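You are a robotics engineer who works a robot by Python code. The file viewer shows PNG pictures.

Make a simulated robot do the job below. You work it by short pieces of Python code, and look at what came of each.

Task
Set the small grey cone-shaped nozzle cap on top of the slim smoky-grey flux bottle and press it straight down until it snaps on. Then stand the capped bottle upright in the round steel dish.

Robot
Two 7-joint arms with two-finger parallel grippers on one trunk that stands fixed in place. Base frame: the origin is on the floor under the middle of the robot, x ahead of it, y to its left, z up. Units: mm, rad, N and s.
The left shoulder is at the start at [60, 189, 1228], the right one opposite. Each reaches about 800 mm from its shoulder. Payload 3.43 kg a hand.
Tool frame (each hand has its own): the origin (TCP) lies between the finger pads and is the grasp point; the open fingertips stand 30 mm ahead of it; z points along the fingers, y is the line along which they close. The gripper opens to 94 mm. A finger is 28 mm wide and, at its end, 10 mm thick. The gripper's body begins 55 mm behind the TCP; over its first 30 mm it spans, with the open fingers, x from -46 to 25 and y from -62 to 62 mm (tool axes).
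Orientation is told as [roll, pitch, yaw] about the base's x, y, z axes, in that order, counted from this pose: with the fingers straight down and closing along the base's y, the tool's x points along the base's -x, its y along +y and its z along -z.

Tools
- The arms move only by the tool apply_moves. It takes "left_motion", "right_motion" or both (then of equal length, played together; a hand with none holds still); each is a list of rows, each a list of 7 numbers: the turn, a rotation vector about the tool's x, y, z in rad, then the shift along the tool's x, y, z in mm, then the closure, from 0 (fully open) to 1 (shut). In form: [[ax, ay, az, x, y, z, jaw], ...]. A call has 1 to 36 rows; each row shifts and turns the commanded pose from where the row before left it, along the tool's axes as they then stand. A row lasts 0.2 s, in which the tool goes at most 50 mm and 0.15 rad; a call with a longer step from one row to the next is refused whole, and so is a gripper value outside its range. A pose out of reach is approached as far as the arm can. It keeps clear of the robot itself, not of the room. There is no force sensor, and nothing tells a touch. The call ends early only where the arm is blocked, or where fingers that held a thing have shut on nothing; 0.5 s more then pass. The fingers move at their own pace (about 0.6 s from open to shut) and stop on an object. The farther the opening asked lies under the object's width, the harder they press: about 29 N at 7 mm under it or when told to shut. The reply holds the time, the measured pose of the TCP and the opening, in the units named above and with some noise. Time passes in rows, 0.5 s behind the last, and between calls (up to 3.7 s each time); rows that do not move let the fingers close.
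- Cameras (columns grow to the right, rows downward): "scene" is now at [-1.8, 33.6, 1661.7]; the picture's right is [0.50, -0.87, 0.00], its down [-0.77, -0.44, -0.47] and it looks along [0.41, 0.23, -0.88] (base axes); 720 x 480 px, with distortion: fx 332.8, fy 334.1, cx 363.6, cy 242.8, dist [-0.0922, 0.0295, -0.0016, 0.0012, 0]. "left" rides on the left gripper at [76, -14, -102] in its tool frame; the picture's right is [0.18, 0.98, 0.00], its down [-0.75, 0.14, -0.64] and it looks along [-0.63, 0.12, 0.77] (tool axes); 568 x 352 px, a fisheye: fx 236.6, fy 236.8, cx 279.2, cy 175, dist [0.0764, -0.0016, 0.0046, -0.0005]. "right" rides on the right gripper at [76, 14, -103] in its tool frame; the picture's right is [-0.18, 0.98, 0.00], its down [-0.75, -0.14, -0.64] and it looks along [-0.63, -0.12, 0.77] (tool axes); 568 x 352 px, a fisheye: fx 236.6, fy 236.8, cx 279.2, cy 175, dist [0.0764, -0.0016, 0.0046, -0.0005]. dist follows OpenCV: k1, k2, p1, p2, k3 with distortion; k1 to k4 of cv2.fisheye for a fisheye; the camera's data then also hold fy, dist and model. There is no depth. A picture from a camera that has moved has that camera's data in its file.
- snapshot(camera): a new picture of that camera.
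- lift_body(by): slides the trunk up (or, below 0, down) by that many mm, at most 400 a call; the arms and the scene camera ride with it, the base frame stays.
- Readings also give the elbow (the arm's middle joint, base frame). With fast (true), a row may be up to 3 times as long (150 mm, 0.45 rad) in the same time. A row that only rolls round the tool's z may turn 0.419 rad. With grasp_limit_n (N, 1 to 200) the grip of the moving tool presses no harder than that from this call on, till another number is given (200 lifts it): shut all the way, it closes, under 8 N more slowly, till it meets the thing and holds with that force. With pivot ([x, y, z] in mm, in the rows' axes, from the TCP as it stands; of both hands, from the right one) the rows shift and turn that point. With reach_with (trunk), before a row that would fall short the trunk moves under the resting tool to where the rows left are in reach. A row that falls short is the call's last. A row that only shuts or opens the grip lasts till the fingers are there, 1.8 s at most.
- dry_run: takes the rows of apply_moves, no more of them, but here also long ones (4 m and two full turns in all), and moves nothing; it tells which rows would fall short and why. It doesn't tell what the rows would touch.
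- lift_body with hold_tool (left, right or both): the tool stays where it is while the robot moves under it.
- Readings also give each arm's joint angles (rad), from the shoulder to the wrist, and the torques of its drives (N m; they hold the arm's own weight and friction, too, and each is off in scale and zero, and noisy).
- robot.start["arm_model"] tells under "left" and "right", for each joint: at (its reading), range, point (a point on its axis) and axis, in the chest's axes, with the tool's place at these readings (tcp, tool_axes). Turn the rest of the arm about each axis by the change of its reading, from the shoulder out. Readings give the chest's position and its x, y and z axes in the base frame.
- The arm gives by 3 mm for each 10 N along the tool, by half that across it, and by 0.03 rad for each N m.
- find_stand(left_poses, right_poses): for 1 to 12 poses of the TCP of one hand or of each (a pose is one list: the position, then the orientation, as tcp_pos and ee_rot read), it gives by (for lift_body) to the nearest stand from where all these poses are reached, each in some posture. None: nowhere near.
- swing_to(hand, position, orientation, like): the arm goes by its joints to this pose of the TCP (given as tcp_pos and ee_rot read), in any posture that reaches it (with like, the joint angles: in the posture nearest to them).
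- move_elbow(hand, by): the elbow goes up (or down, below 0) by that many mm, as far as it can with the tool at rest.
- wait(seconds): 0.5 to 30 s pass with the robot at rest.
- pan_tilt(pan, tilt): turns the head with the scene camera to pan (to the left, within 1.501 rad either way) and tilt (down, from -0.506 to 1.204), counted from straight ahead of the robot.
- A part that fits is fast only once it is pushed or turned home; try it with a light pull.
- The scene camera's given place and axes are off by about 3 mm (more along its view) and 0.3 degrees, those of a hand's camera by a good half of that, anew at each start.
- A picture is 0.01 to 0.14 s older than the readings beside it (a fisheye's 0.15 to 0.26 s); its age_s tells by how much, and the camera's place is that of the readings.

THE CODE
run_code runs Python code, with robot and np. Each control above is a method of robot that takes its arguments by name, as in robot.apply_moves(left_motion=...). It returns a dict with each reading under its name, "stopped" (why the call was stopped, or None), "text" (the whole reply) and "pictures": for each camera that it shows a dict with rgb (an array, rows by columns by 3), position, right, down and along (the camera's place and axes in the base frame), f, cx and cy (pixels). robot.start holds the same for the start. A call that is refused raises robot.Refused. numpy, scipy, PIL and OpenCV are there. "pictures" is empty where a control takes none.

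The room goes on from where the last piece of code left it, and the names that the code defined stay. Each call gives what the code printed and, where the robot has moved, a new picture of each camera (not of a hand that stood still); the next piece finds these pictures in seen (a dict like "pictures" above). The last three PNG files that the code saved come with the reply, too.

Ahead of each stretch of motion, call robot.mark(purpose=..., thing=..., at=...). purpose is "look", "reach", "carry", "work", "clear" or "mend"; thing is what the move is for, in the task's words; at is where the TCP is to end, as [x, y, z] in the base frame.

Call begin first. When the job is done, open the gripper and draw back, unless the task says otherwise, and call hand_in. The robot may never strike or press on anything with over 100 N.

Request:
begin()

```text
The code runs in /workdir/runs/start0.
clock: 0.0
left_tcp_pos: [383.3, 324.0, 1072.7]
left_ee_rot: [0.001, 0.001, 0.0]
left_grip_width: 94.0
left_joint angles: [0.396, 0.251, 0.433, 1.862, 0.0, 0.593, -0.396]
left_joint torques: [-0.61, -9.53, -8.02, -4.08, 0.09, -0.04, 0.07]
left_elbow: [211.5, 253.9, 1481.5]
right_tcp_pos: [413.2, -11.8, 1057.4]
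right_ee_rot: [-0.003, -0.001, 0.0]
right_grip_width: 93.9
right_joint angles: [-0.463, 0.394, 0.428, 1.665, 0.0, 0.654, 0.463]
right_joint torques: [-0.12, -11.37, -8.48, -5.01, -0.09, 0.14, -0.02]
right_elbow: [239.1, -97.5, 1457.0]
trunk travel left (down, up): [-800.0, 190.0]
chest position: [1.9, 0.5, 1228.0]
chest axes: [[1.0, -0.0002, -0.0015], [0.0002, 1.0, -0.0009], [0.0015, 0.0009, 1.0]]
head pan, tilt: [0.522, 1.082]
at 0 s; pictures: scene, right, left
```

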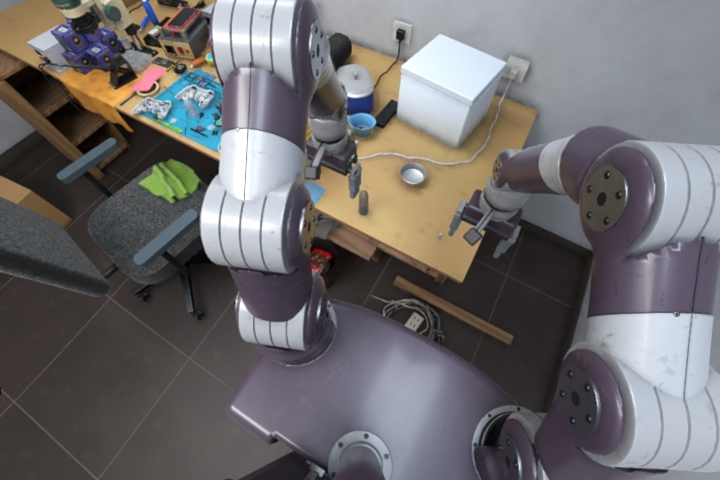

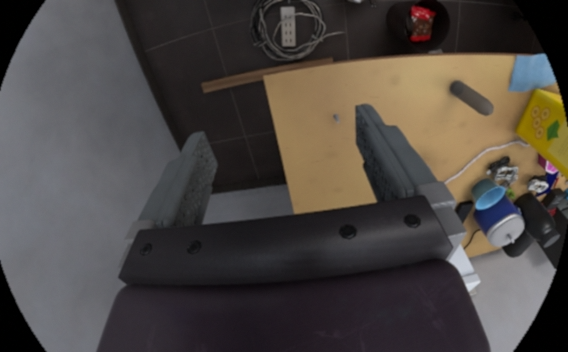

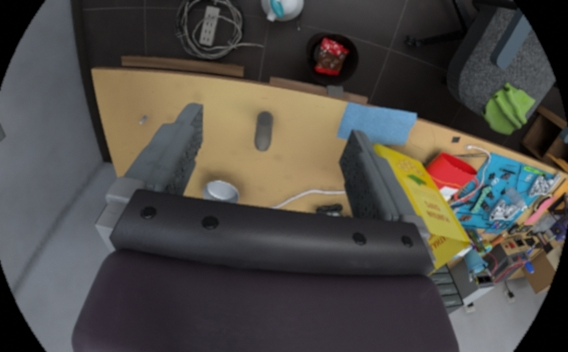

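```python
import cv2, json
from PIL import Image
print(robot.start.keys())
print(robot.start['arm_model'])
P=robot.start['pictures']
for k,p in P.items():
    print(k,{a:(b if a!='rgb' else b.shape) for a,b in p.items()})
def crop(p,x0,y0,x1,y1,s,name):
    im=cv2.resize(p['rgb'][y0:y1,x0:x1],None,fx=s,fy=s,interpolation=cv2.INTER_CUBIC)
    Image.fromarray(im).save(name)
crop(P['scene'],330,140,490,270,6,'a.png')
crop(P['right'],310,60,510,160,5,'b.png')
crop(P['left'],120,90,300,220,6,'c.png')
```

```text
dict_keys(['stopped', 'text', 'clock', 'left_tcp_pos', 'left_ee_rot', 'left_grip_width', 'left_joint angles', 'left_joint torques', 'left_elbow', 'right_tcp_pos', 'right_ee_rot', 'right_grip_width', 'right_joint angles', 'right_joint torques', 'right_elbow', 'trunk travel left (down, up)', 'chest position', 'chest axes', 'head pan, tilt', 'pictures', 'arm_model'])
{'left': {'at': [0.39567, 0.25185, 0.43319, 1.86227, 0.00017, 0.59394, -0.39602], 'range': [[-2.25147, 2.25147], [-0.31416, 2.70526], [-0.45379, 1.65806], [0.03491, 2.56563], [-2.86234, 2.86234], [-2.00713, 0.95993], [-3.00197, 3.00197]], 'point': [[58.4, 187.8, -99.3], [58.2, 187.7, 0.7], [94.5, 202.8, 154.5], [211.8, 251.8, 255.7], [283.1, 281.6, 203.5], [378.4, 321.5, 51.3], [378.5, 321.5, -18.7]], 'axis': [[-0.0015, -0.0009, 1.0], [-0.3855, 0.9227, 0.0003], [-0.3855, 0.9227, 0.0003], [-0.3855, 0.9227, 0.0003], [-0.5179, -0.2166, 0.8275], [-0.3856, 0.9227, 0.0002], [-0.002, -0.001, 1.0]], 'slides': [False, False, False, False, False, False, False], 'tcp': [378.8, 321.7, -153.7], 'tool_axes': [[-1.0, 0.0002, -0.002], [0.0002, 1.0, 0.001], [0.002, 0.001, -1.0]]}, 'right': {'at': [-0.46234, 0.39514, 0.42691, 1.66487, -0.0007, 0.65415, 0.46321], 'range': [[-2.25147, 2.25147], [-0.31416, 2.70526], [-0.45379,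 1.65806], [0.03491, 2.56563], [-2.86234, 2.86234], [-2.00713, 0.95993], [-3.00197, 3.00197]], 'point': [[58.4, -189.8, -99.7], [58.2, -189.9, 0.3], [112.7, -162.8, 147.0], [237.8, -100.5, 229.9], [309.6, -64.7, 182.5], [410.1, -14.6, 36.7], [410.2, -14.5, -33.3]], 'axis': [[0.0015, 0.0009, -1.0], [-0.4461, 0.895, 0.0002], [-0.4461, 0.895, 0.0002], [-0.4461, 0.895, 0.0002], [0.5461, 0.2723, -0.7922], [-0.4466, 0.8948, -0.0003], [0.0021, 0.0007, -1.0]], 'slides': [False, False, False, False, False, False, False], 'tcp': [410.5, -14.4, -168.3], 'tool_axes': [[-1.0, 0.0002, -0.0021], [0.0002, 1.0, 0.0007], [0.0021, 0.0007, -1.0]]}}
scene {'position': array([  -1.8,   33.6, 1661.7]), 'right': array([ 0.4989, -0.8666,  0.    ]), 'down': array([-0.7659, -0.441 , -0.4679]), 'along': array([ 0.4055,  0.2334, -0.8838]), 'f': 332.8, 'cx': 363.6, 'cy': 242.8, 'fy': 334.1, 'dist': array([-0.0922,  0.0295, -0.0016,  0.0012,  0.    ]), 'model': 'radial', 'age_s': 0.128, 'rgb': (480, 720, 3)}
right {'position': array([ 337.3,   -0. , 1160.9]), 'right': array([ 1.846e-01,  9.828e-01, -1.000e-04]), 'down': array([ 0.7541, -0.1416,  0.6413]), 'along': array([ 0.6303, -0.1185, -0.7673]), 'f': 236.6, 'cx': 279.2, 'cy': 175.0, 'fy': 236.8, 'dist': array([ 0.0764, -0.0016,  0.0046, -0.0005]), 'model': 'fisheye', 'age_s': 0.2, 'rgb': (352, 568, 3)}
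left {'position': array([ 305.5,  308.4, 1173.9]), 'right': array([-1.834e-01,  9.831e-01,  3.000e-04]), 'down': array([0.7542, 0.1405, 0.6413]), 'along': array([ 0.6304,  0.1178, -0.7673]), 'f': 236.6, 'cx': 279.2, 'cy': 175.0, 'fy': 236.8, 'dist': array([ 0.0764, -0.0016,  0.0046, -0.0005]), 'model': 'fisheye', 'age_s': 0.2, 'rgb': (352, 568, 3)}
at 0 s; pictures: a.png, b.png, c.png
```

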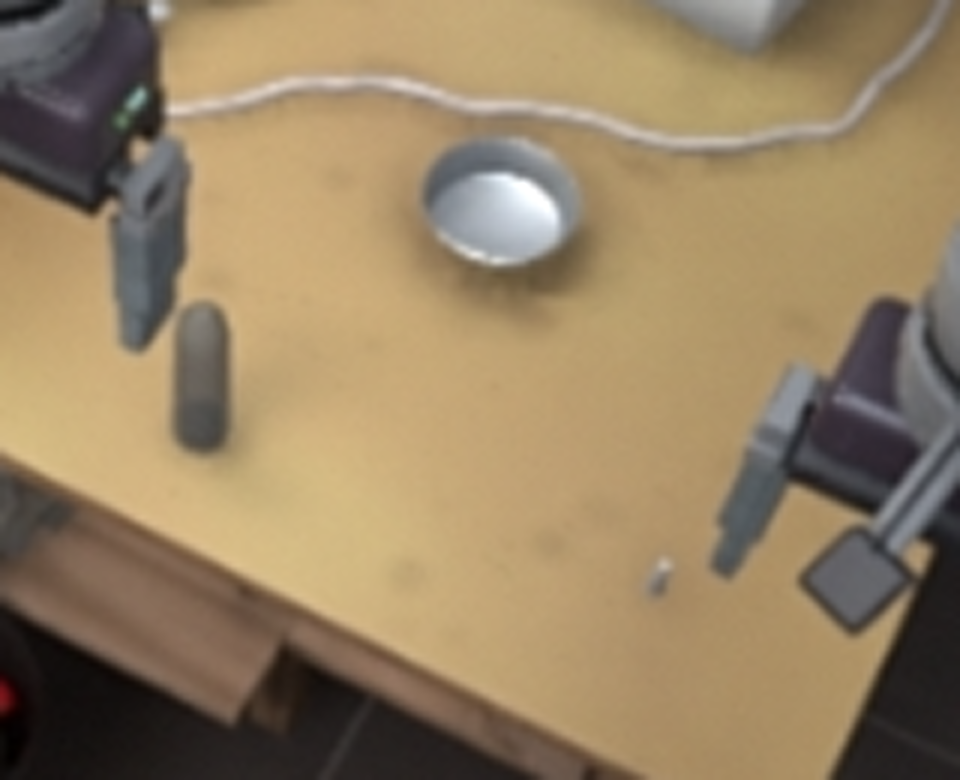

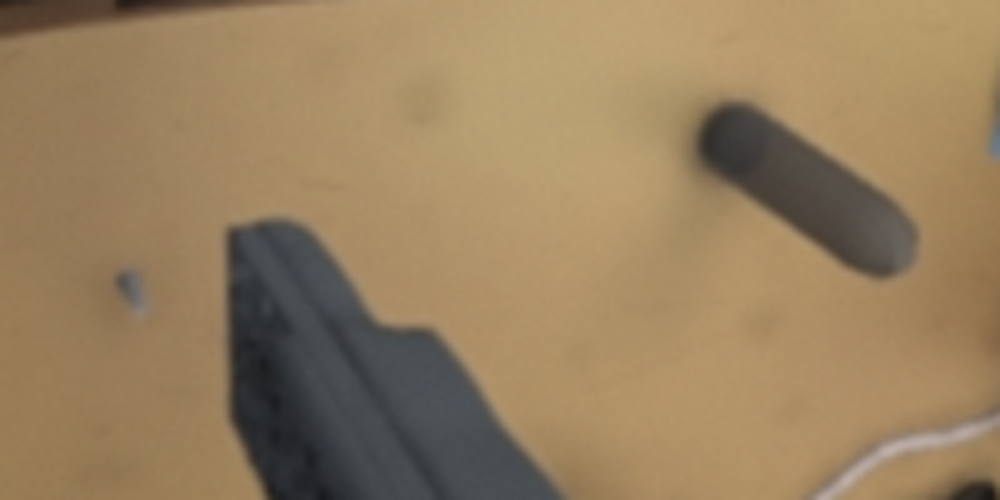

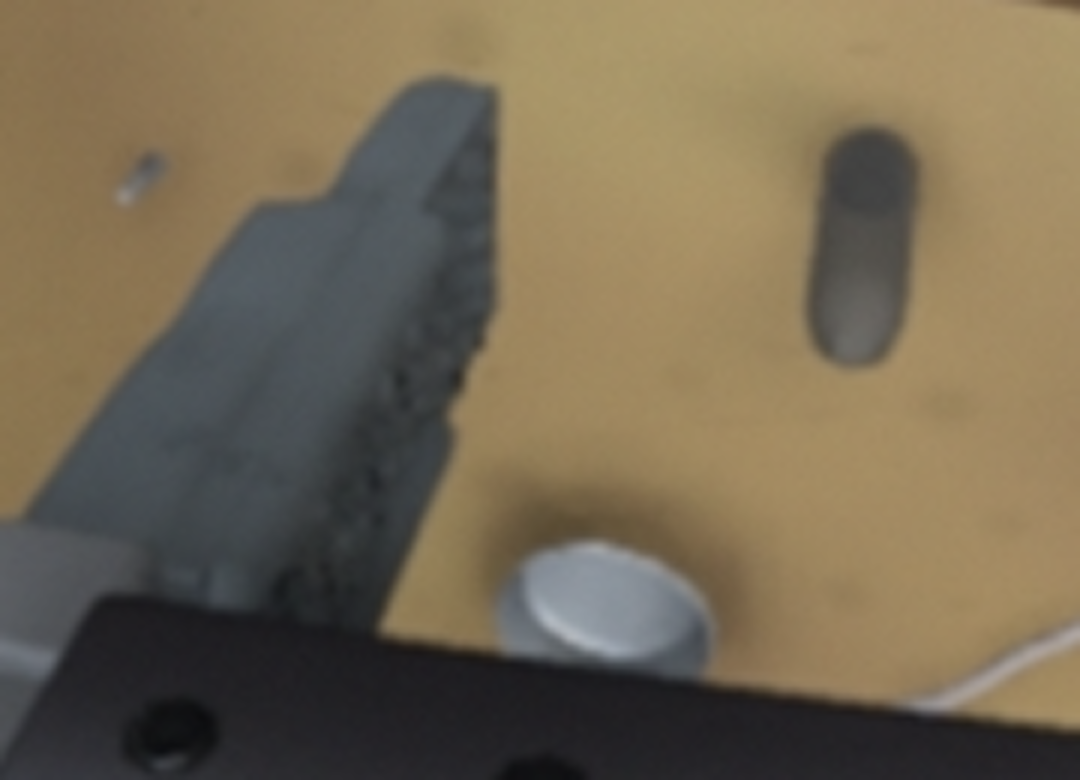

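```python
from scipy.spatial.transform import Rotation as Rot
from scipy.optimize import least_squares
def Kof(p): return np.array([[p['f'],0,p['cx']],[0,p['fy'],p['cy']],[0,0,1.]])
def Rcam(p):
    R=np.stack([p['right'],p['down'],p['along']],1).astype(float)
    u,s,vt=np.linalg.svd(R); return u@vt
def ray(p,uv):
    pt=np.array(uv,float).reshape(1,1,2)
    if p['model']=='fisheye': n=cv2.fisheye.undistortPoints(pt,Kof(p),np.array(p['dist'],float))
    else: n=cv2.undistortPointsIter(pt,Kof(p),np.array(p['dist'],float),None,None,(3,100,1e-9))
    d=Rcam(p)@np.array([n[0,0,0],n[0,0,1],1]); return np.array(p['position'],float),d/np.linalg.norm(d)
def proj(p,X):
    X=np.atleast_2d(np.array(X,float)); c=(X-p['position'])@Rcam(p)
    if p['model']=='fisheye':
        r=np.hypot(c[:,0],c[:,1]); th=np.arctan2(r,c[:,2]); k=p['dist']
        td=th*(1+k[0]*th**2+k[1]*th**4+k[2]*th**6+k[3]*th**8)
        return np.stack([p['f']*td*c[:,0]/r+p['cx'],p['fy']*td*c[:,1]/r+p['cy']],1)
    return cv2.projectPoints(c,np.zeros(3),np.zeros(3),Kof(p),np.array(p['dist'],float))[0].reshape(-1,2)
def tri(obs):
    A=np.zeros((3,3));b=np.zeros(3)
    rs=[ray(p,uv) for p,uv in obs]
    for o,d in rs:
        M=np.eye(3)-np.outer(d,d);A+=M;b+=M@o
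    X=np.linalg.solve(A,b)
    return X,[round(float(np.linalg.norm(np.cross(X-o,d))),1) for o,d in rs]
def onz(p,uv,z):
    o,d=ray(p,uv);return o+d*(z-o[2])/d[2]
def U(x0,y0,s): return lambda x,y:((x+.5)/s-.5+x0,(y+.5)/s-.5+y0)
np.set_printoptions(precision=2,suppress=True)
us,ur,ul=U(330,140,6),U(310,60,5),U(120,90,6)
S,R_,L_=P['scene'],P['right'],P['left']
print('cap base',tri([(S,us(656,587)),(R_,ur(129,282)),(L_,ul(152,165))]))
print('cap tip',tri([(S,us(666,563)),(R_,ur(140,312)),(L_,ul(124,198))]))
print('bottle base',tri([(S,us(201,428)),(R_,ur(733,140)),(L_,ul(871,170))]))
print('bottle top',tri([(S,us(203,318)),(R_,ur(893,252)),(L_,ul(853,335))]))
print('dish bottom',tri([(S,us(497,222)),(L_,ul(612,595))]))
```

```text
cap base (array([543.49,  72.8 , 761.26]), [5.6, 4.7, 1.3])
cap tip (array([545.15,  72.68, 782.83]), [5.9, 4.9, 1.5])
bottle base (array([510.04, 322.8 , 761.86]), [7.3, 3.3, 4.5])
bottle top (array([511.04, 322.91, 858.79]), [6.7, 2.7, 4.5])
dish bottom (array([694.43, 246.63, 784.64]), [3.4, 3.4])
at 0 s; pictures: none, as the robot has not moved
```

```python
def avg(cam,n=6):
    ps=[robot.snapshot(camera=cam)['pictures'][cam] for i in range(n)]
    p=dict(ps[-1]); p['f32']=np.mean([q['rgb'].astype(np.float32) for q in ps],0); p['rgb']=np.clip(p['f32']+.5,0,255).astype(np.uint8)
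    for k in ['position','right','down','along']: p[k]=np.mean([q[k] for q in ps],0)
    p['sd']=np.std([q['position'] for q in ps],0)
    return p
A0={c:avg(c,8) for c in ['scene','left','right']}
for c in A0: print(c,A0[c]['position'],A0[c]['sd'],A0[c]['along']*1000)
r=robot.snapshot(camera='left'); print(r['text'])
def tile(items,name):
    ims=[cv2.resize(p['rgb'][y0:y1,x0:x1],None,fx=s,fy=s,interpolation=cv2.INTER_CUBIC) for p,x0,y0,x1,y1,s in items]
    H=max(i.shape[0] for i in ims)
    Image.fromarray(np.hstack([np.pad(i,((0,H-i.shape[0]),(0,0),(0,0))) for i in ims])).save(name)
tile([(A0['scene'],348,184,378,220,14),(A0['left'],248,106,278,156,14),(A0['right'],444,74,500,122,12)],'a.png')
tile([(A0['scene'],430,226,450,246,20),(A0['left'],133,110,153,130,20),(A0['right'],326,108,346,128,20)],'b.png')
```

```text
scene [  -1.8   33.6 1661.7] [0. 0. 0.] [ 405.5  233.4 -883.8]
left [ 305.5  308.4 1173.9] [0. 0. 0.] [ 630.4  117.8 -767.3]
right [ 337.3    0.  1160.9] [0. 0. 0.] [ 630.3 -118.5 -767.3]
taken
at 0 s; pictures: a.png, b.png
```

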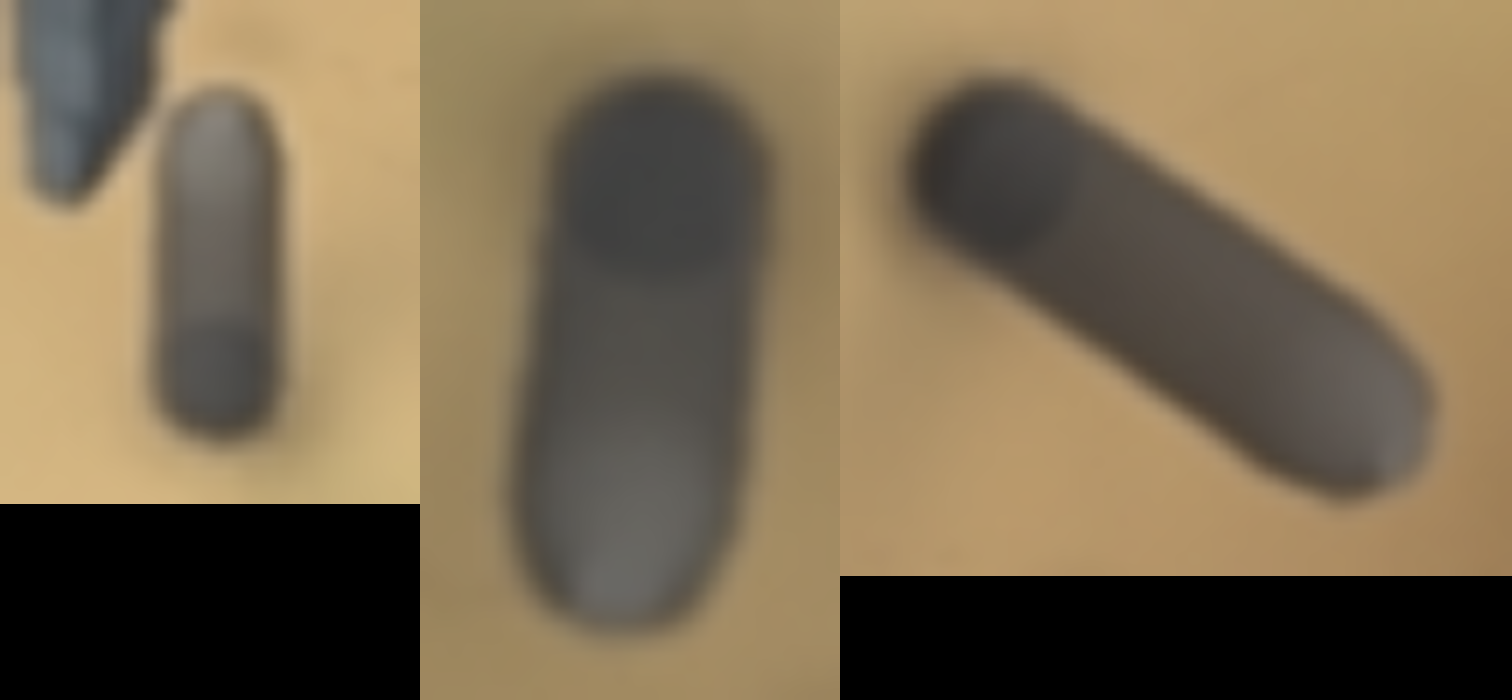

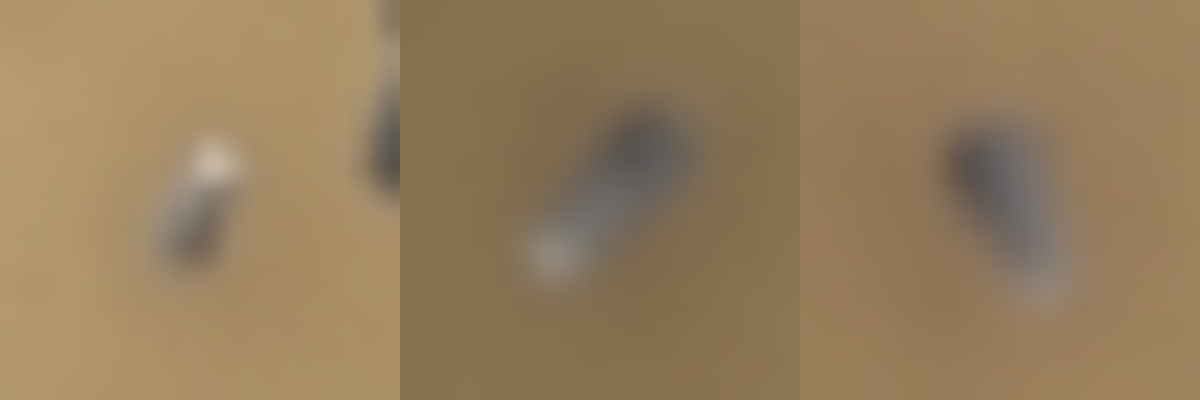

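```python
def gam(p,g=0.6):
    q=dict(p); q['rgb']=(255*(p['rgb']/255.)**g).astype(np.uint8); return q
tile([(gam(A0['left']),130,95,215,205,8),(gam(A0['left']),330,120,415,230,8)],'a.png')
tile([(A0['scene'],394,156,434,194,18),(A0['left'],198,172,244,208,16)],'b.png')
tile([(A0['scene'],440,170,540,270,7),(A0['scene'],290,110,390,220,7)],'c.png')
```

```text
at 0 s; pictures: a.png, b.png, c.png
```

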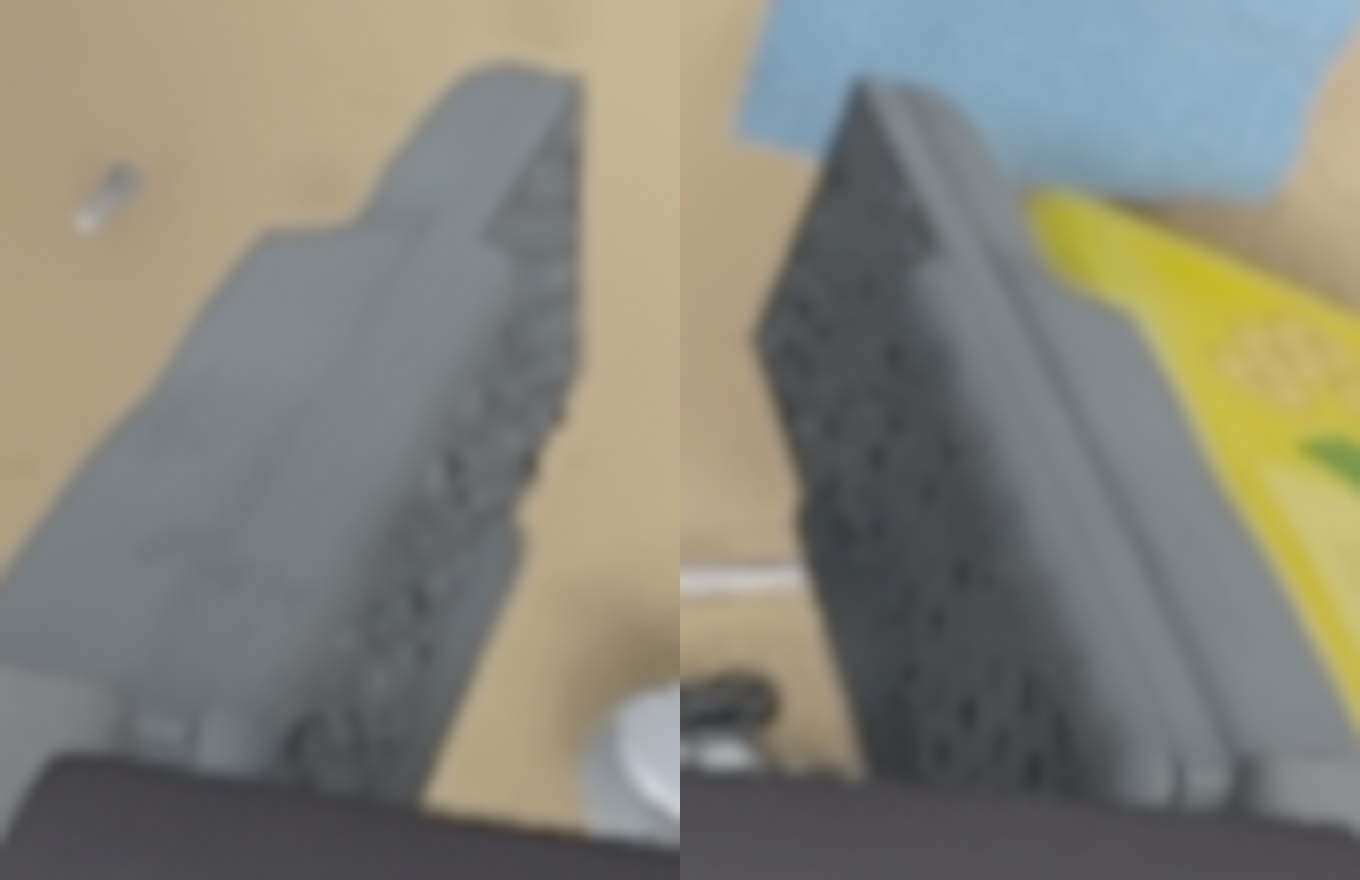

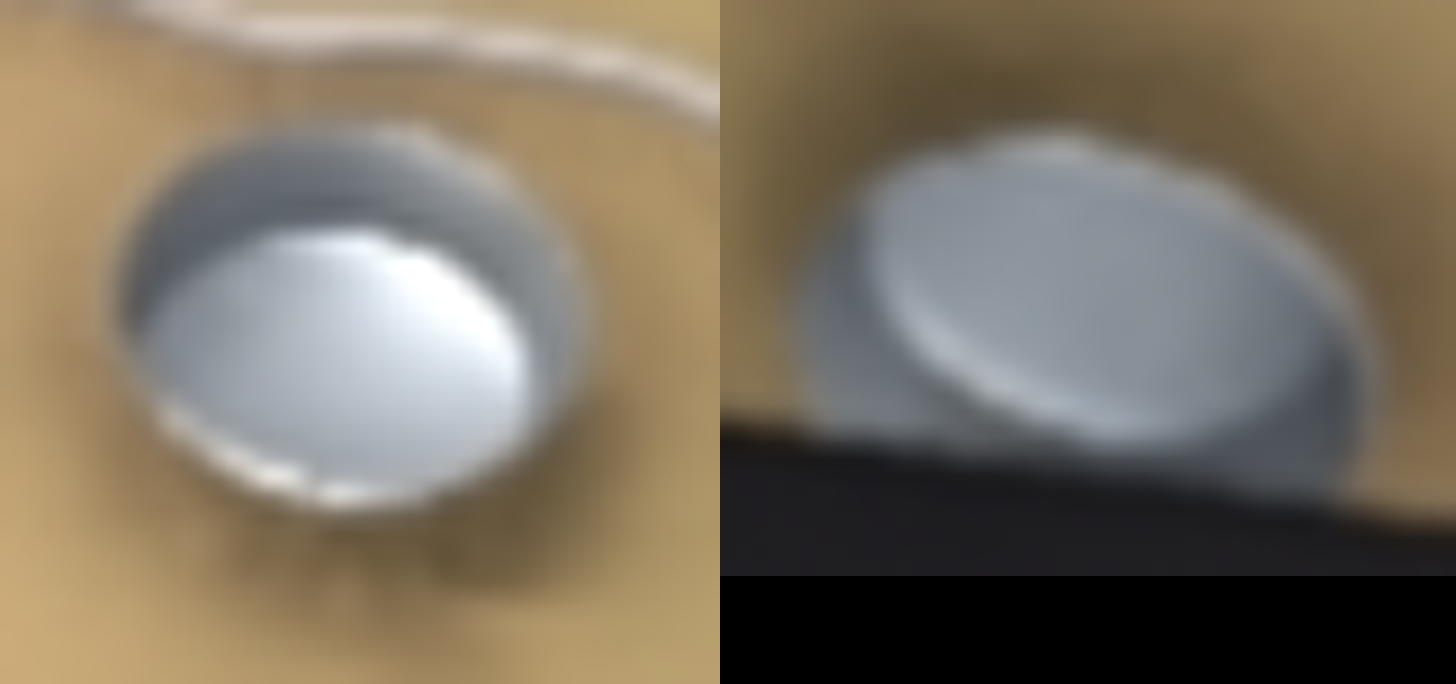

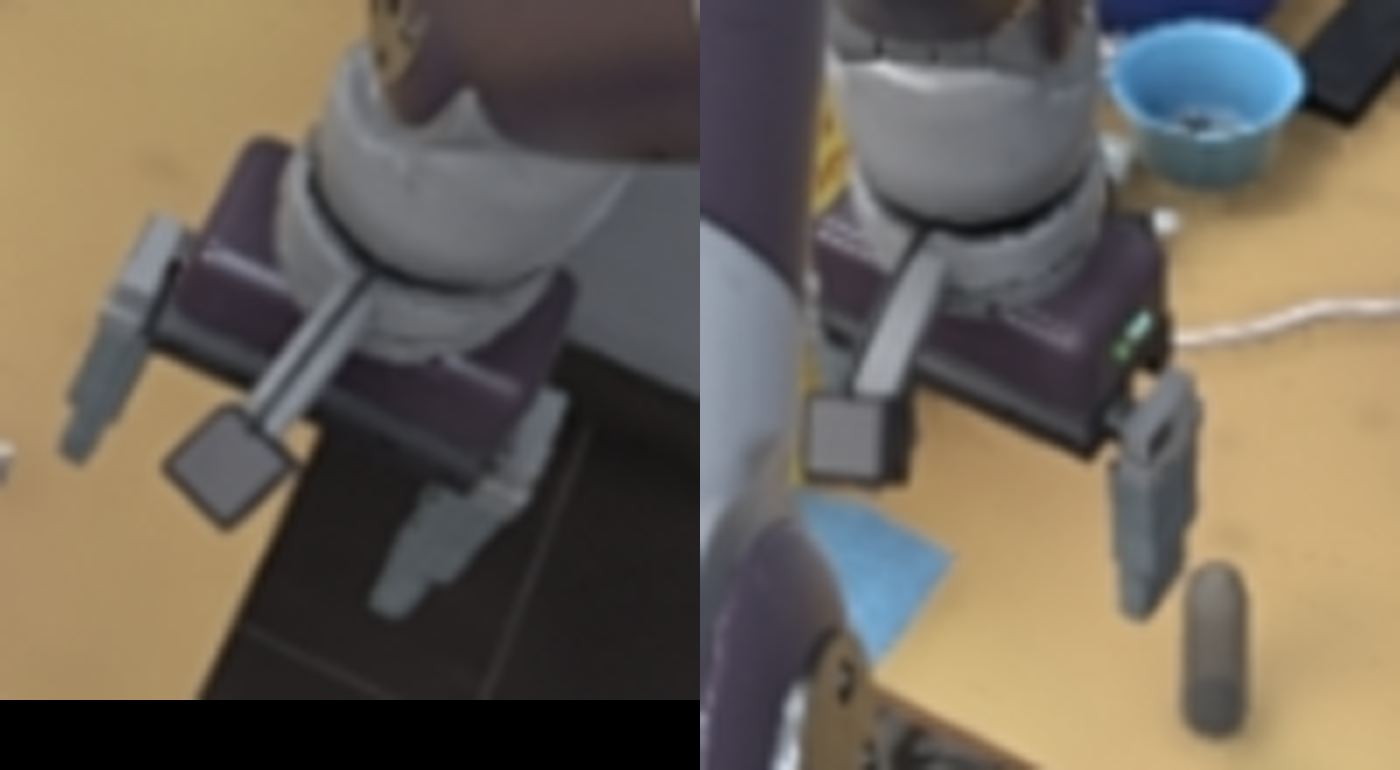

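```python
R0=np.diag([-1.,1,-1])
def Rtool(rpy): return Rot.from_euler('xyz',rpy).as_matrix()@R0
CT={'left':(np.array([76,-14,-102.]),R0.T@Rcam(A0['left'])),'right':(np.array([76,14,-103.]),R0.T@Rcam(A0['right']))}
def toolcam(h,p=None):
    q=dict(p if p is not None else A0[h]); q['position']=CT[h][0]; q['right'],q['down'],q['along']=CT[h][1].T; return q
def ony(p,uv,y):
    o,d=ray(p,uv);return o+d*(y-o[1])/d[1]
tc=toolcam('left')
u1=U(130,95,8);u2=U(330,120,8)
for xy in [(583,75),(580,370),(485,235),(510,255),(515,515),(525,540),(420,800)]: print(ony(tc,u1(*xy),-47))
for xy in [(860,75),(752,340),(945,255),(915,265),(803,495),(798,520),(865,775),(1120,760)]: print(ony(tc,u2(xy[0]-680,xy[1]),47))
# dish
us=U(394,156,18);ul=U(198,172,16)
rimS=[us(*a) for a in [(112,300),(150,200),(240,135),(350,122),(440,140),(520,195),(585,300),(570,400),(490,470),(370,500),(270,480),(170,420)]]
rimL=[ul(a[0]-720,a[1]) for a in [(797,330),(830,235),(900,170),(1040,142),(1150,165),(1260,225),(1340,300),(1375,400),(1350,480),(805,400)]]
botS=[us(*a) for a in [(145,335),(190,275),(260,238),(340,228),(420,250),(490,305),(528,370),(525,425)]]
botL=[ul(a[0]-720,a[1]) for a in [(868,220),(880,300),(940,370),(1040,425),(1140,447),(1240,425),(1305,370)]]
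def fitcircle(sets,z0):
    def f(v):
        return np.concatenate([[np.hypot(*(onz(p,uv,v[2])[:2]-v[:2]))-v[3] for uv in pts] for p,pts in sets])
    c=np.mean([onz(sets[0][0],uv,z0) for uv in sets[0][1]],0)
    s=least_squares(f,[c[0],c[1],z0,30]); return s.x,np.std(s.fun)
print('rim',fitcircle([(A0['scene'],rimS),(A0['left'],rimL)],790))
print('bot',fitcircle([(A0['scene'],botS),(A0['left'],botL)],765))
def fitz(p,pts,z):
    X=np.array([onz(p,uv,z)[:2] for uv in pts])
    s=least_squares(lambda v:np.hypot(*(X-v[:2]).T)-v[2],[*X.mean(0),30]);return s.x,np.std(s.fun)
for z in [760,765,770,775]: print(z,'bot',fitz(A0['scene'],botS,z),fitz(A0['left'],botL,z))
for z in [780,785,790,795]: print(z,'rim',fitz(A0['scene'],rimS,z),fitz(A0['left'],rimL,z))
for uv in [(463,281),(320,213),(535,111),(455,147),(399,118)]: print(uv,onz(A0['scene'],uv,760))
```

```text
[ 18.84 -47.    19.95]
[ -5.56 -47.    19.45]
[ 18.02 -47.    -2.52]
[ 13.91 -47.     2.43]
[ -6.28 -47.     1.5 ]
[-10.06 -47.     3.57]
[-11.3  -47.   -21.76]
[12.42 47.   33.68]
[-15.55  47.    33.69]
[11.98 47.    7.86]
[ 8.58 47.   11.39]
[-15.3   47.    12.15]
[-17.11  47.    11.07]
[-18.1   47.   -15.45]
[  8.    47.   -36.43]
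rim (array([695.5 , 247.66, 805.71,  44.11]), np.float64(2.848389432922014))
bot (array([696.61, 247.69, 779.88,  36.95]), np.float64(3.6451732335101648))
760 bot (array([717.46, 255.02,  37.14]), np.float64(0.3845661554301403)) (array([714.92, 240.9 ,  35.94]), np.float64(0.5184474472200807))
765 bot (array([713.47, 253.8 ,  36.93]), np.float64(0.3824337047512447)) (array([709.97, 241.72,  35.51]), np.float64(0.5121844918296553))
770 bot (array([709.48, 252.57,  36.72]), np.float64(0.38030125407233767)) (array([705.03, 242.53,  35.07]), np.float64(0.5059215364392167))
775 bot (array([705.49, 251.34,  36.52]), np.float64(0.3781688033934658)) (array([700.08, 243.35,  34.64]), np.float64(0.49965858104879335))
780 rim (array([718.95, 255.34,  45.04]), np.float64(0.4859980343179045)) (array([714.96, 241.92,  44.08]), np.float64(0.7743978759731538))
785 rim (array([714.87, 254.08,  44.79]), np.float64(0.4832420059958495)) (array([709.76, 242.76,  43.52]), np.float64(0.7645679968671477))
790 rim (array([710.78, 252.82,  44.53]), np.float64(0.48048597767373397)) (array([704.57, 243.61,  42.96]), np.float64(0.7547381177611289))
795 rim (array([706.69, 251.56,  44.27]), np.float64(0.47772994935162333)) (array([699.37, 244.45,  42.4 ]), np.float64(0.7449082386550732))
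(463, 281) [447.5  -41.96 760.  ]
(320, 213) [435.58 447.68 760.  ]
(535, 111) [1276.42  -28.9   760.  ]
(455, 147) [921.99 178.85 760.  ]
(399, 118) [952.87 425.02 760.  ]
at 0 s; pictures: none, as the robot has not moved
```

```python
def pose_from_cam(p,h='left'):
    R=Rcam(p)@CT[h][1].T; return np.array(p['position'])-R@CT[h][0],R
def Rty(tilt,yaw): return Rtool([0,-np.radians(tilt),np.radians(yaw)])
def rows_for(p0,Ra,poses):
    rows=[];p=np.array(p0,float);R=Ra
    for q,Rq,j in poses:
        rows.append([*Rot.from_matrix(R.T@Rq).as_rotvec(),*(R.T@(np.array(q)-p)),float(j)]);p=np.array(q,float);R=Rq
    return [[float(a) for a in r] for r in rows]
p0,Rs=pose_from_cam(A0['left']);print(p0,pose_from_cam(A0['right'],'right')[0])
az=lambda x,y:np.degrees(np.arctan2(y-188.5,x-60))
for t in [0,20,25,28,32]:
    ps=[]
    for x,y,z in [(544,73,830),(544,73,768),(544,73,880),(510,323,890),(510,323,860),(510,323,910),(712,245,910),(712,245,868)]:
        R=Rty(t,az(x,y)); ps.append((np.array([x,y,z])-R@np.array([6,0,30]),R,0))
    r=robot.dry_run(left_motion=rows_for(p0,Rs,ps)); print(t,r['text'])
print(r.keys())
```

```text
[ 381.5  322.4 1071.9] [ 413.3  -14.  1057.9]
0 left hand would fall short: row 7, 8 (row 7: joint 6 at its end (1 is at the shoulder); short by 115.0 mm and 0.122 rad; no clear posture reaches the last pose from here; with reach_with the robot looks for a place from which the rows are in reach)
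20 every row is in reach
25 every row is in reach
28 left hand would fall short: row 7, 8 (row 7: the arm can't take that pose from this posture; short by 106.0 mm and 0.105 rad; another posture of the arm reaches the last pose; with reach_with the robot looks for a place from which the rows are in reach)
32 every row is in reach
dict_keys(['stopped', 'text', 'every row is in reach', 'pictures'])
at 0 s; pictures: scene
```

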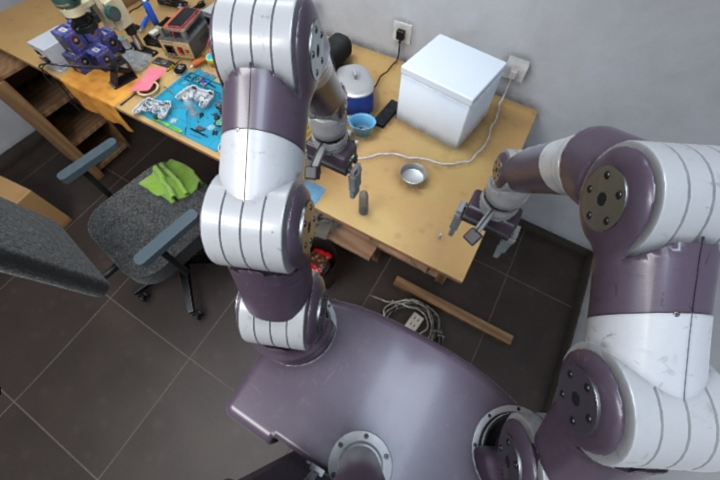

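```python
AM=robot.start['arm_model']
def fk(h,q):
    m=AM[h];R=np.eye(3);t=np.zeros(3);pts=[]
    for i in range(7):
        a=np.array(m['axis'][i]);a=a/np.linalg.norm(a);c=np.array(m['point'][i])
        pts.append(R@c+t)
        Ri=Rot.from_rotvec(a*(q[i]-m['at'][i])).as_matrix()
        t=R@(c-Ri@c)+t;R=R@Ri
    return R@np.array(m['tcp'])+t,R@np.array(m['tool_axes']).T,np.array(pts)
def ik(h,p,R,dz,q0):
    ch=np.array([1.9,.5,1228+dz]);rg=np.array(AM[h]['range'])
    def f(q):
        a,b,_=fk(h,q);return np.r_[a+ch-p,200*Rot.from_matrix(b.T@R).as_rotvec(),2*(q-q0)]
    s=least_squares(f,q0,bounds=(rg[:,0],rg[:,1]));return s.x,np.linalg.norm(s.fun[:6])
for t in [20,22]:
  for dz in [0,-150,-190,-230]:
    q=np.array(AM['left']['at'])
    for x,y,z in [(544,73,763),(510,323,862),(712,245,905),(712,245,866)]:
        R=Rty(t,az(x,y));p=np.array([x,y,z])-R@np.array([6,0,30])
        q,e=ik('left',p,R,dz,q);w=fk('left',q)[2]
        print(t,dz,(x,y,z),q,round(e,1),round(np.linalg.norm(w[5]-w[1])))
for uv in [(120,0),(150,80),(180,148)]: print(onz(A0['right'],uv,0))
for uv in [(590,255),(575,330),(530,222)]: print(onz(A0['scene'],uv,0))
```

```text
20 0 (544, 73, 763) [-0.23  1.18  0.56  1.05  0.2   0.   -0.2 ] 0.1 488
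20 0 (510, 323, 862) [ 0.29  0.75  0.71  1.33  0.2   0.   -0.2 ] 0.1 420
20 0 (712, 245, 905) [ 0.09  1.53 -0.02  0.49  0.    0.79 -0.  ] 0.3 588
20 0 (712, 245, 866) [ 0.09  1.8  -0.21  0.34  0.    0.85 -0.  ] 1.8 594
20 -150 (544, 73, 763) [-0.23  0.77  0.47  1.45  0.02  0.11 -0.01] 0.1 433
20 -150 (510, 323, 862) [ 0.29  0.47  0.44  1.66  0.    0.23 -0.  ] 0.0 395
20 -150 (712, 245, 905) [ 0.09  1.24 -0.08  0.68  0.    0.96 -0.  ] 0.3 581
20 -150 (712, 245, 866) [ 0.09  1.28 -0.05  0.69  0.    0.88 -0.  ] 0.0 580
20 -190 (544, 73, 763) [-0.23  0.67  0.45  1.49  0.01  0.18 -0.01] 0.1 426
20 -190 (510, 323, 862) [ 0.29  0.39  0.4   1.67  0.    0.33 -0.  ] 0.0 398
20 -190 (712, 245, 905) [ 0.09  1.2  -0.21  0.81  0.    0.96 -0.  ] 6.5 578
20 -190 (712, 245, 866) [ 0.09  1.29 -0.2   0.74  0.    0.96 -0.  ] 0.0 582
20 -230 (544, 73, 763) [-0.23  0.58  0.42  1.53  0.01  0.26 -0.01] 0.0 423
20 -230 (510, 323, 862) [ 0.29  0.33  0.36  1.67  0.    0.44 -0.  ] 0.0 404
20 -230 (712, 245, 905) [ 0.09  1.12 -0.21  0.86  0.    0.96 -0.  ] 14.7 574
20 -230 (712, 245, 866) [ 0.09  1.2  -0.21  0.82  0.    0.96 -0.  ] 6.7 577
22 0 (544, 73, 763) [-0.23  1.22  0.45  1.17 -0.   -0.09  0.01] 0.1 482
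22 0 (510, 323, 862) [ 0.29  0.85  0.51  1.51 -0.   -0.11  0.  ] 0.0 414
22 0 (712, 245, 905) [ 0.09  1.47 -0.02  0.64  0.    0.67 -0.  ] 0.2 581
22 0 (712, 245, 866) [ 0.09  1.64 -0.08  0.5   0.    0.69 -0.  ] 0.0 589
22 -150 (544, 73, 763) [-0.23  0.76  0.46  1.49  0.05  0.05 -0.05] 0.2 426
22 -150 (510, 323, 862) [ 0.29  0.46  0.43  1.7   0.    0.17 -0.  ] 0.0 387
22 -150 (712, 245, 905) [ 0.09  1.16 -0.02  0.76  0.    0.87 -0.  ] 0.1 574
22 -150 (712, 245, 866) [ 0.09  1.21  0.01  0.76  0.    0.79 -0.  ] 0.0 572
22 -190 (544, 73, 763) [-0.23  0.65  0.47  1.52  0.01  0.12 -0.01] 0.1 419
22 -190 (510, 323, 862) [ 0.29  0.37  0.42  1.7   0.    0.28 -0.  ] 0.0 390
22 -190 (712, 245, 905) [ 0.09  1.15 -0.1   0.74  0.    0.96 -0.  ] 0.3 578
22 -190 (712, 245, 866) [ 0.09  1.17 -0.06  0.77  0.    0.87 -0.  ] 0.0 574
22 -230 (544, 73, 763) [-0.23  0.56  0.45  1.55  0.01  0.2  -0.01] 0.1 415
22 -230 (510, 323, 862) [ 0.29  0.3   0.37  1.69  0.    0.39 -0.  ] 0.0 396
22 -230 (712, 245, 905) [ 0.09  1.12 -0.21  0.85  0.    0.96 -0.  ] 8.1 575
22 -230 (712, 245, 866) [ 0.09  1.2  -0.21  0.8   0.    0.96 -0.  ] 0.2 578
[  94.85 -719.31    0.  ]
[ 525.87 -727.12    0.  ]
[ 967.87 -735.41    0.  ]
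[1339.54 -694.96    0.  ]
[ 863.02 -720.25    0.  ]
[1376.43 -318.52    0.  ]
at 0 s; pictures: none, as the robot has not moved
```

```python
robot.mark(purpose="reach",thing="nozzle cap",at=[381,322,892])
r=robot.lift_body(by=-180);print(r['text'])
A1={c:avg(c,8) for c in ['scene','left','right']}
print(pose_from_cam(A1['left']),pose_from_cam(A1['right'],'right')[0])
def around(p,X,w,h,s):
    u,v=proj(p,X)[0];x0=int(max(0,round(u-w/2)));y0=int(max(0,round(v-h/2)));print('crop',x0,y0,s);return (p,x0,y0,x0+w,y0+h,s)
tile([around(A1['left'],[510,323,815],50,80,10),around(A1['right'],[510,323,815],70,80,10)],'a.png')
tile([around(A1[c],[544,73,773],24,26,18) for c in A1],'b.png')
```

```text
clock: 2.7
left_tcp_pos: [381.7, 323.2, 892.8]
left_ee_rot: [-0.001, 0.001, 0.0]
left_grip_width: 94.0
left_joint angles: [0.396, 0.255, 0.429, 1.864, 0.0, 0.595, -0.396]
left_joint torques: [-0.52, -9.21, -7.78, -4.39, 0.11, -0.07, 0.05]
left_elbow: [215.3, 251.9, 1304.1]
right_tcp_pos: [413.1, -13.2, 878.5]
right_ee_rot: [-0.003, 0.001, 0.0]
right_grip_width: 93.9
right_joint angles: [-0.463, 0.389, 0.44, 1.655, -0.002, 0.658, 0.464]
right_joint torques: [0.13, -10.32, -8.32, -5.1, -0.15, 0.03, -0.06]
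right_elbow: [240.0, -99.3, 1278.7]
trunk travel left (down, up): [-620.0, 370.0]
chest position: [1.7, -0.1, 1047.6]
chest axes: [[1.0, 0.0, -0.0014], [0.0, 1.0, -0.0009], [0.0014, 0.0009, 1.0]]
head pan, tilt: [0.522, 1.082]
(array([380.95, 323.5 , 893.98]), array([[-1., -0., -0.],
       [-0.,  1., -0.],
       [ 0., -0., -1.]])) [413.13 -11.49 879.23]
crop 233 170 10
crop 514 118 10
crop 443 190 18
crop 81 165 18
crop 354 172 18
at 3 s; pictures: scene, right, left, a.png, b.png
```

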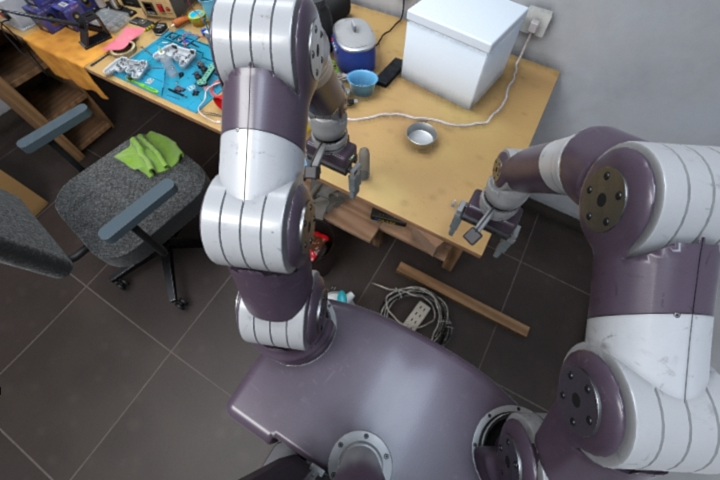

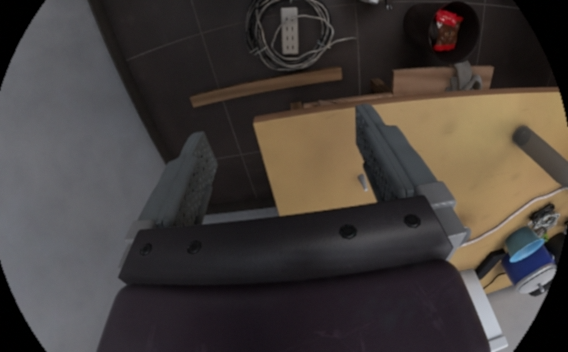

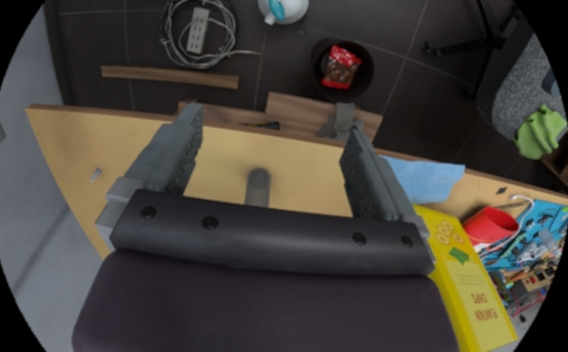

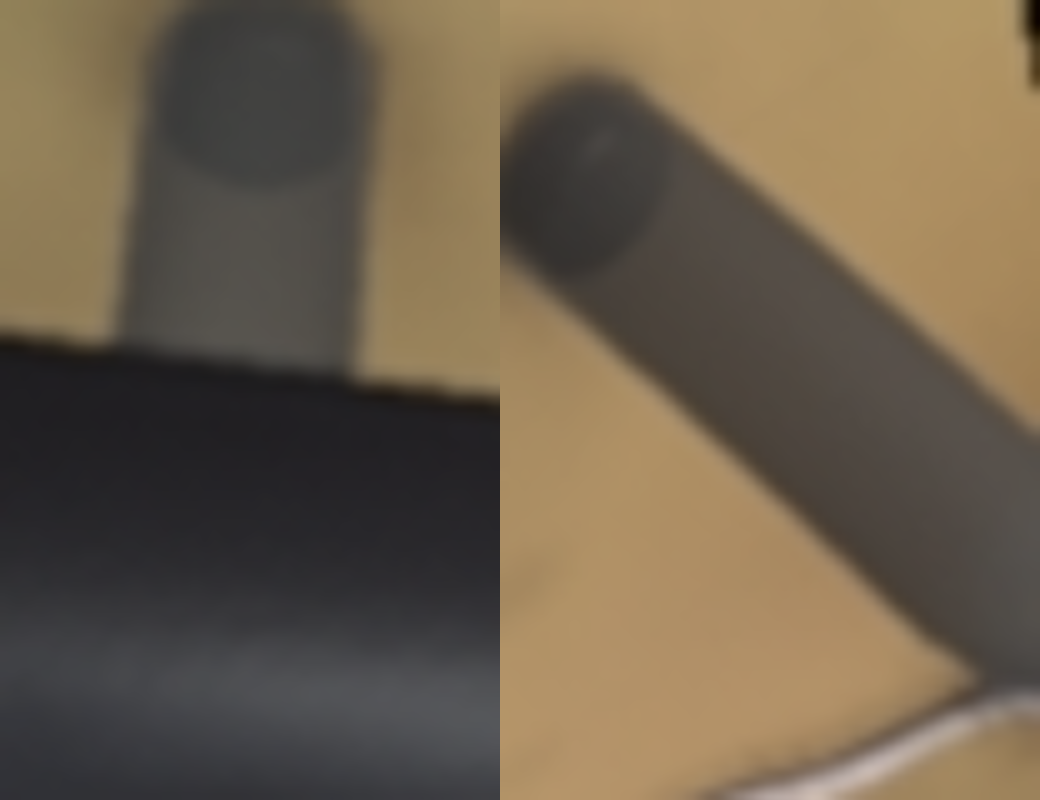

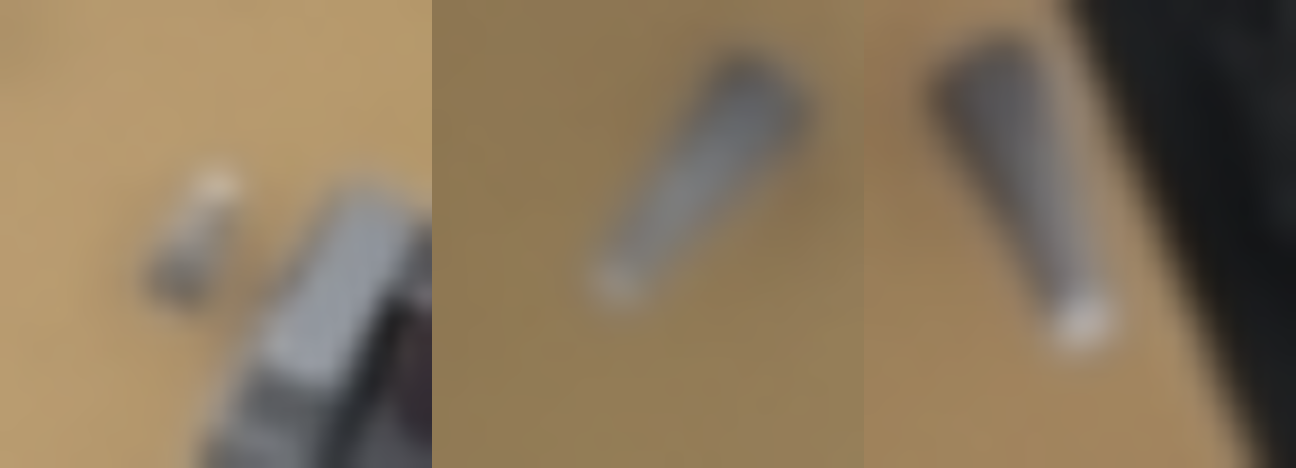

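```python
LOG=[]
def state(r,h='left',show=True):
    a,b,_=fk(h,r[h+'_joint angles']);C=np.array(r['chest axes']).T
    pf=C@a+np.array(r['chest position']);Rf=C@b
    if show: print(h,'fk',pf,np.degrees(Rot.from_matrix(Rf@R0.T).as_euler('xyz')),'read',r[h+'_tcp_pos'],np.degrees(r[h+'_ee_rot']),'w',r[h+'_grip_width'],'\n  q',r[h+'_joint angles'],'tq',r[h+'_joint torques'],'chest',r['chest position'])
    return pf,Rf
r1=r
for h in ['left','right']: state(robot.start,h);state(r1,h)
uL0=U(133,110,20);uR0=U(326,108,20);uL1=U(81,165,18);uR1=U(354,172,18)
tipobs=[(A0['left'],uL0(155,256)),(A0['right'],uR0(243,283)),(A1['left'],uL1(620-432,280)),(A1['right'],uR1(1083-864,322))]
baseobs=[(A0['left'],uL0(252,148)),(A0['right'],uR0(190,160)),(A1['left'],uL1(760-432,98)),(A1['right'],uR1(985-864,78))]
print('tip',tri(tipobs),'base',tri(baseobs))
print('L only',tri(tipobs[::2]),tri(baseobs[::2]),'R only',tri(tipobs[1::2]),tri(baseobs[1::2]))
def camat(h,p,R):
    q=dict(A0[h]);q['position']=np.array(p)+R@CT[h][0];q['right'],q['down'],q['along']=(R@CT[h][1]).T;return q
for t,y in [(0,0),(0,10),(0,20),(0,30),(35,50)]:
    print(t,y,proj(camat('right',[420,-150,878],Rty(t,y)),[[544,73,770],[510,323,762],[510,323,880],[712,245,770],[712,245,880]]).round().tolist())
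```

```text
left fk [ 380.94  322.3  1073.85] [ 0.06 -0.15 -0.01] read [383.3, 324.0, 1072.7] [0.06 0.06 0.  ] w 94.0 
  q [0.396, 0.251, 0.433, 1.862, 0.0, 0.593, -0.396] tq [-0.61, -9.53, -8.02, -4.08, 0.09, -0.04, 0.07] chest [1.9, 0.5, 1228.0]
left fk [380.12 321.54 892.96] [-0.03  0.06  0.  ] read [381.7, 323.2, 892.8] [-0.06  0.06  0.  ] w 94.0 
  q [0.396, 0.255, 0.429, 1.864, 0.0, 0.595, -0.396] tq [-0.52, -9.21, -7.78, -4.39, 0.11, -0.07, 0.05] chest [1.7, -0.1, 1047.6]
right fk [ 411.84  -13.9  1059.16] [ 0.01 -0.03 -0.  ] read [413.2, -11.8, 1057.4] [-0.17 -0.06  0.  ] w 93.9 
  q [-0.463, 0.394, 0.428, 1.665, 0.0, 0.654, 0.463] tq [-0.12, -11.37, -8.48, -5.01, -0.09, 0.14, -0.02] chest [1.9, 0.5, 1228.0]
right fk [411.96 -14.55 878.7 ] [-0.08 -0.01  0.04] read [413.1, -13.2, 878.5] [-0.17  0.06  0.  ] w 93.9 
  q [-0.463, 0.389, 0.44, 1.655, -0.002, 0.658, 0.464] tq [0.13, -10.32, -8.32, -5.1, -0.15, 0.03, -0.06] chest [1.7, -0.1, 1047.6]
tip (array([546.84,  69.86, 777.41]), [1.1, 1.3, 1.5, 1.6]) base (array([546.26,  69.45, 753.43]), [1.3, 0.9, 1.1, 1.2])
L only (array([550.09,  66.  , 772.38]), [0.6, 0.6]) (array([550.24,  65.21, 748.  ]), [0.6, 0.6]) R only (array([546.17,  69.67, 779.38]), [1.2, 1.2]) (array([546.61,  69.77, 753.08]), [1.0, 1.0])
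0 0 [[463.0, 164.0], [577.0, 125.0], [635.0, 172.0], [505.0, 220.0], [536.0, 267.0]]
0 10 [[441.0, 187.0], [549.0, 166.0], [597.0, 215.0], [471.0, 245.0], [496.0, 292.0]]
0 20 [[416.0, 206.0], [519.0, 199.0], [558.0, 250.0], [436.0, 264.0], [455.0, 311.0]]
0 30 [[391.0, 222.0], [487.0, 227.0], [518.0, 278.0], [401.0, 279.0], [415.0, 326.0]]
35 50 [[323.0, 143.0], [396.0, 156.0], [407.0, 204.0], [314.0, 178.0], [320.0, 219.0]]
at 3 s; pictures: none, as the robot has not moved
```

```python
from scipy.spatial.transform import Slerp
from scipy.interpolate import PchipInterpolator
CMD={'left':[np.array([381.,322.5,893.]),Rty(0,0),0.],'right':[np.array([412.5,-13.5,878.7]),Rty(0,0),0.]}
def seg(h,p,R,j,n,via=None):
    p0,Ra,j0=CMD[h];sl=Slerp([0,1],Rot.from_matrix([Ra,R]))
    pts=np.array([p0]+(via or [])+[p],float)
    d=np.r_[0,np.cumsum(np.linalg.norm(np.diff(pts,axis=0),axis=1)+1e-6)];ip=PchipInterpolator(d/d[-1],pts)
    out=[]
    for i in range(1,n+1):
        t=i/n;s=0.25*t+0.75*(3*t*t-2*t**3);out.append((ip(s),sl(min(s,1)).as_matrix(),j0+(j-j0)*t))
    return out
def go(left=None,right=None,dry=False,**kw):
    a={}
    for h,ps in (('left',left),('right',right)):
        if ps: a[h+'_motion']=rows_for(CMD[h][0],CMD[h][1],ps)
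    if dry: return robot.dry_run(**a)['text']
    r=robot.apply_moves(**a,**kw)
    for h,ps in (('left',left),('right',right)):
        if ps: CMD[h]=[np.array(ps[-1][0]),ps[-1][1],ps[-1][2]];print('cmd',CMD[h][0]);state(r,h)
    print('stopped:',r['stopped'],'clock',r['clock'])
    if r['stopped'] or 'short' in r['text']: print(r['text'])
    LOG.append((r,[np.copy(x) for x in CMD['left']]));return r
TILT=21
YC=az(546.5,69.7)
l=seg('left',[448,215,868],Rty(TILT,az(448,215)),0.25,7)
rr=seg('right',[420,-150,878],Rty(35,50),0.,7)
print(go(l,rr,dry=True))
print(np.abs(np.array(rows_for(CMD['right'][0],CMD['right'][1],rr))).max(0))
l=seg('left',[448,215,868],Rty(TILT,az(448,215)),0.25,10)
rr=seg('right',[420,-150,878],Rty(35,50),0.,10)
print(np.linalg.norm(np.array(rows_for(CMD['right'][0],CMD['right'][1],rr))[:,:3],axis=1).max())
t=go(l,rr,dry=True);print(t)
if 'every row' in t:
    robot.mark(purpose="reach",thing="nozzle cap",at=[448,215,868])
    r2=go(l,rr)
    A2={c:avg(c,8) for c in ['scene','left','right']}
    print(pose_from_cam(A2['left'])[0])
    tile([around(A2['left'],[512,322,805],80,100,8),around(A2['right'],[512,322,805],50,70,11)],'a.png')
    tile([around(A2[c],[546.5,69.7,765],30,30,16) for c in A2],'b.png')
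```

```text
every row is in reach
[ 0.05  0.11  0.16 10.01 25.51  5.87  0.  ]
0.1433216553972568
every row is in reach
cmd [448. 215. 868.]
left fk [447.72 213.27 869.53] [ -0.03 -20.81   3.95] read [449.8, 214.4, 868.7] [ -0.06 -20.63   3.9 ] w 70.5 
  q [0.065, 0.258, 0.48, 1.976, -0.003, 0.065, 0.007] tq [-0.58, -9.98, -7.95, -3.71, 0.13, -0.48, 0.03] chest [0.8, 0.0, 1044.6]
cmd [ 420. -150.  878.]
right fk [ 418.6  -151.02  878.87] [ -0.23 -35.29  50.11] read [420.8, -150.5, 877.2] [ -0.17 -35.24  50.08] w 93.9 
  q [0.18, -0.269, 1.276, 1.555, 1.18, 0.571, -2.077] tq [-0.67, -6.26, -8.93, -4.43, 0.13, 0.34, 0.0] chest [0.8, 0.0, 1044.6]
stopped: None clock 5.3
[449.08 212.74 868.09]
crop 332 113 8
crop 374 137 11
crop 441 188 16
crop 126 93 16
crop 306 124 16
at 5 s; pictures: scene, right, left, a.png, b.png
```

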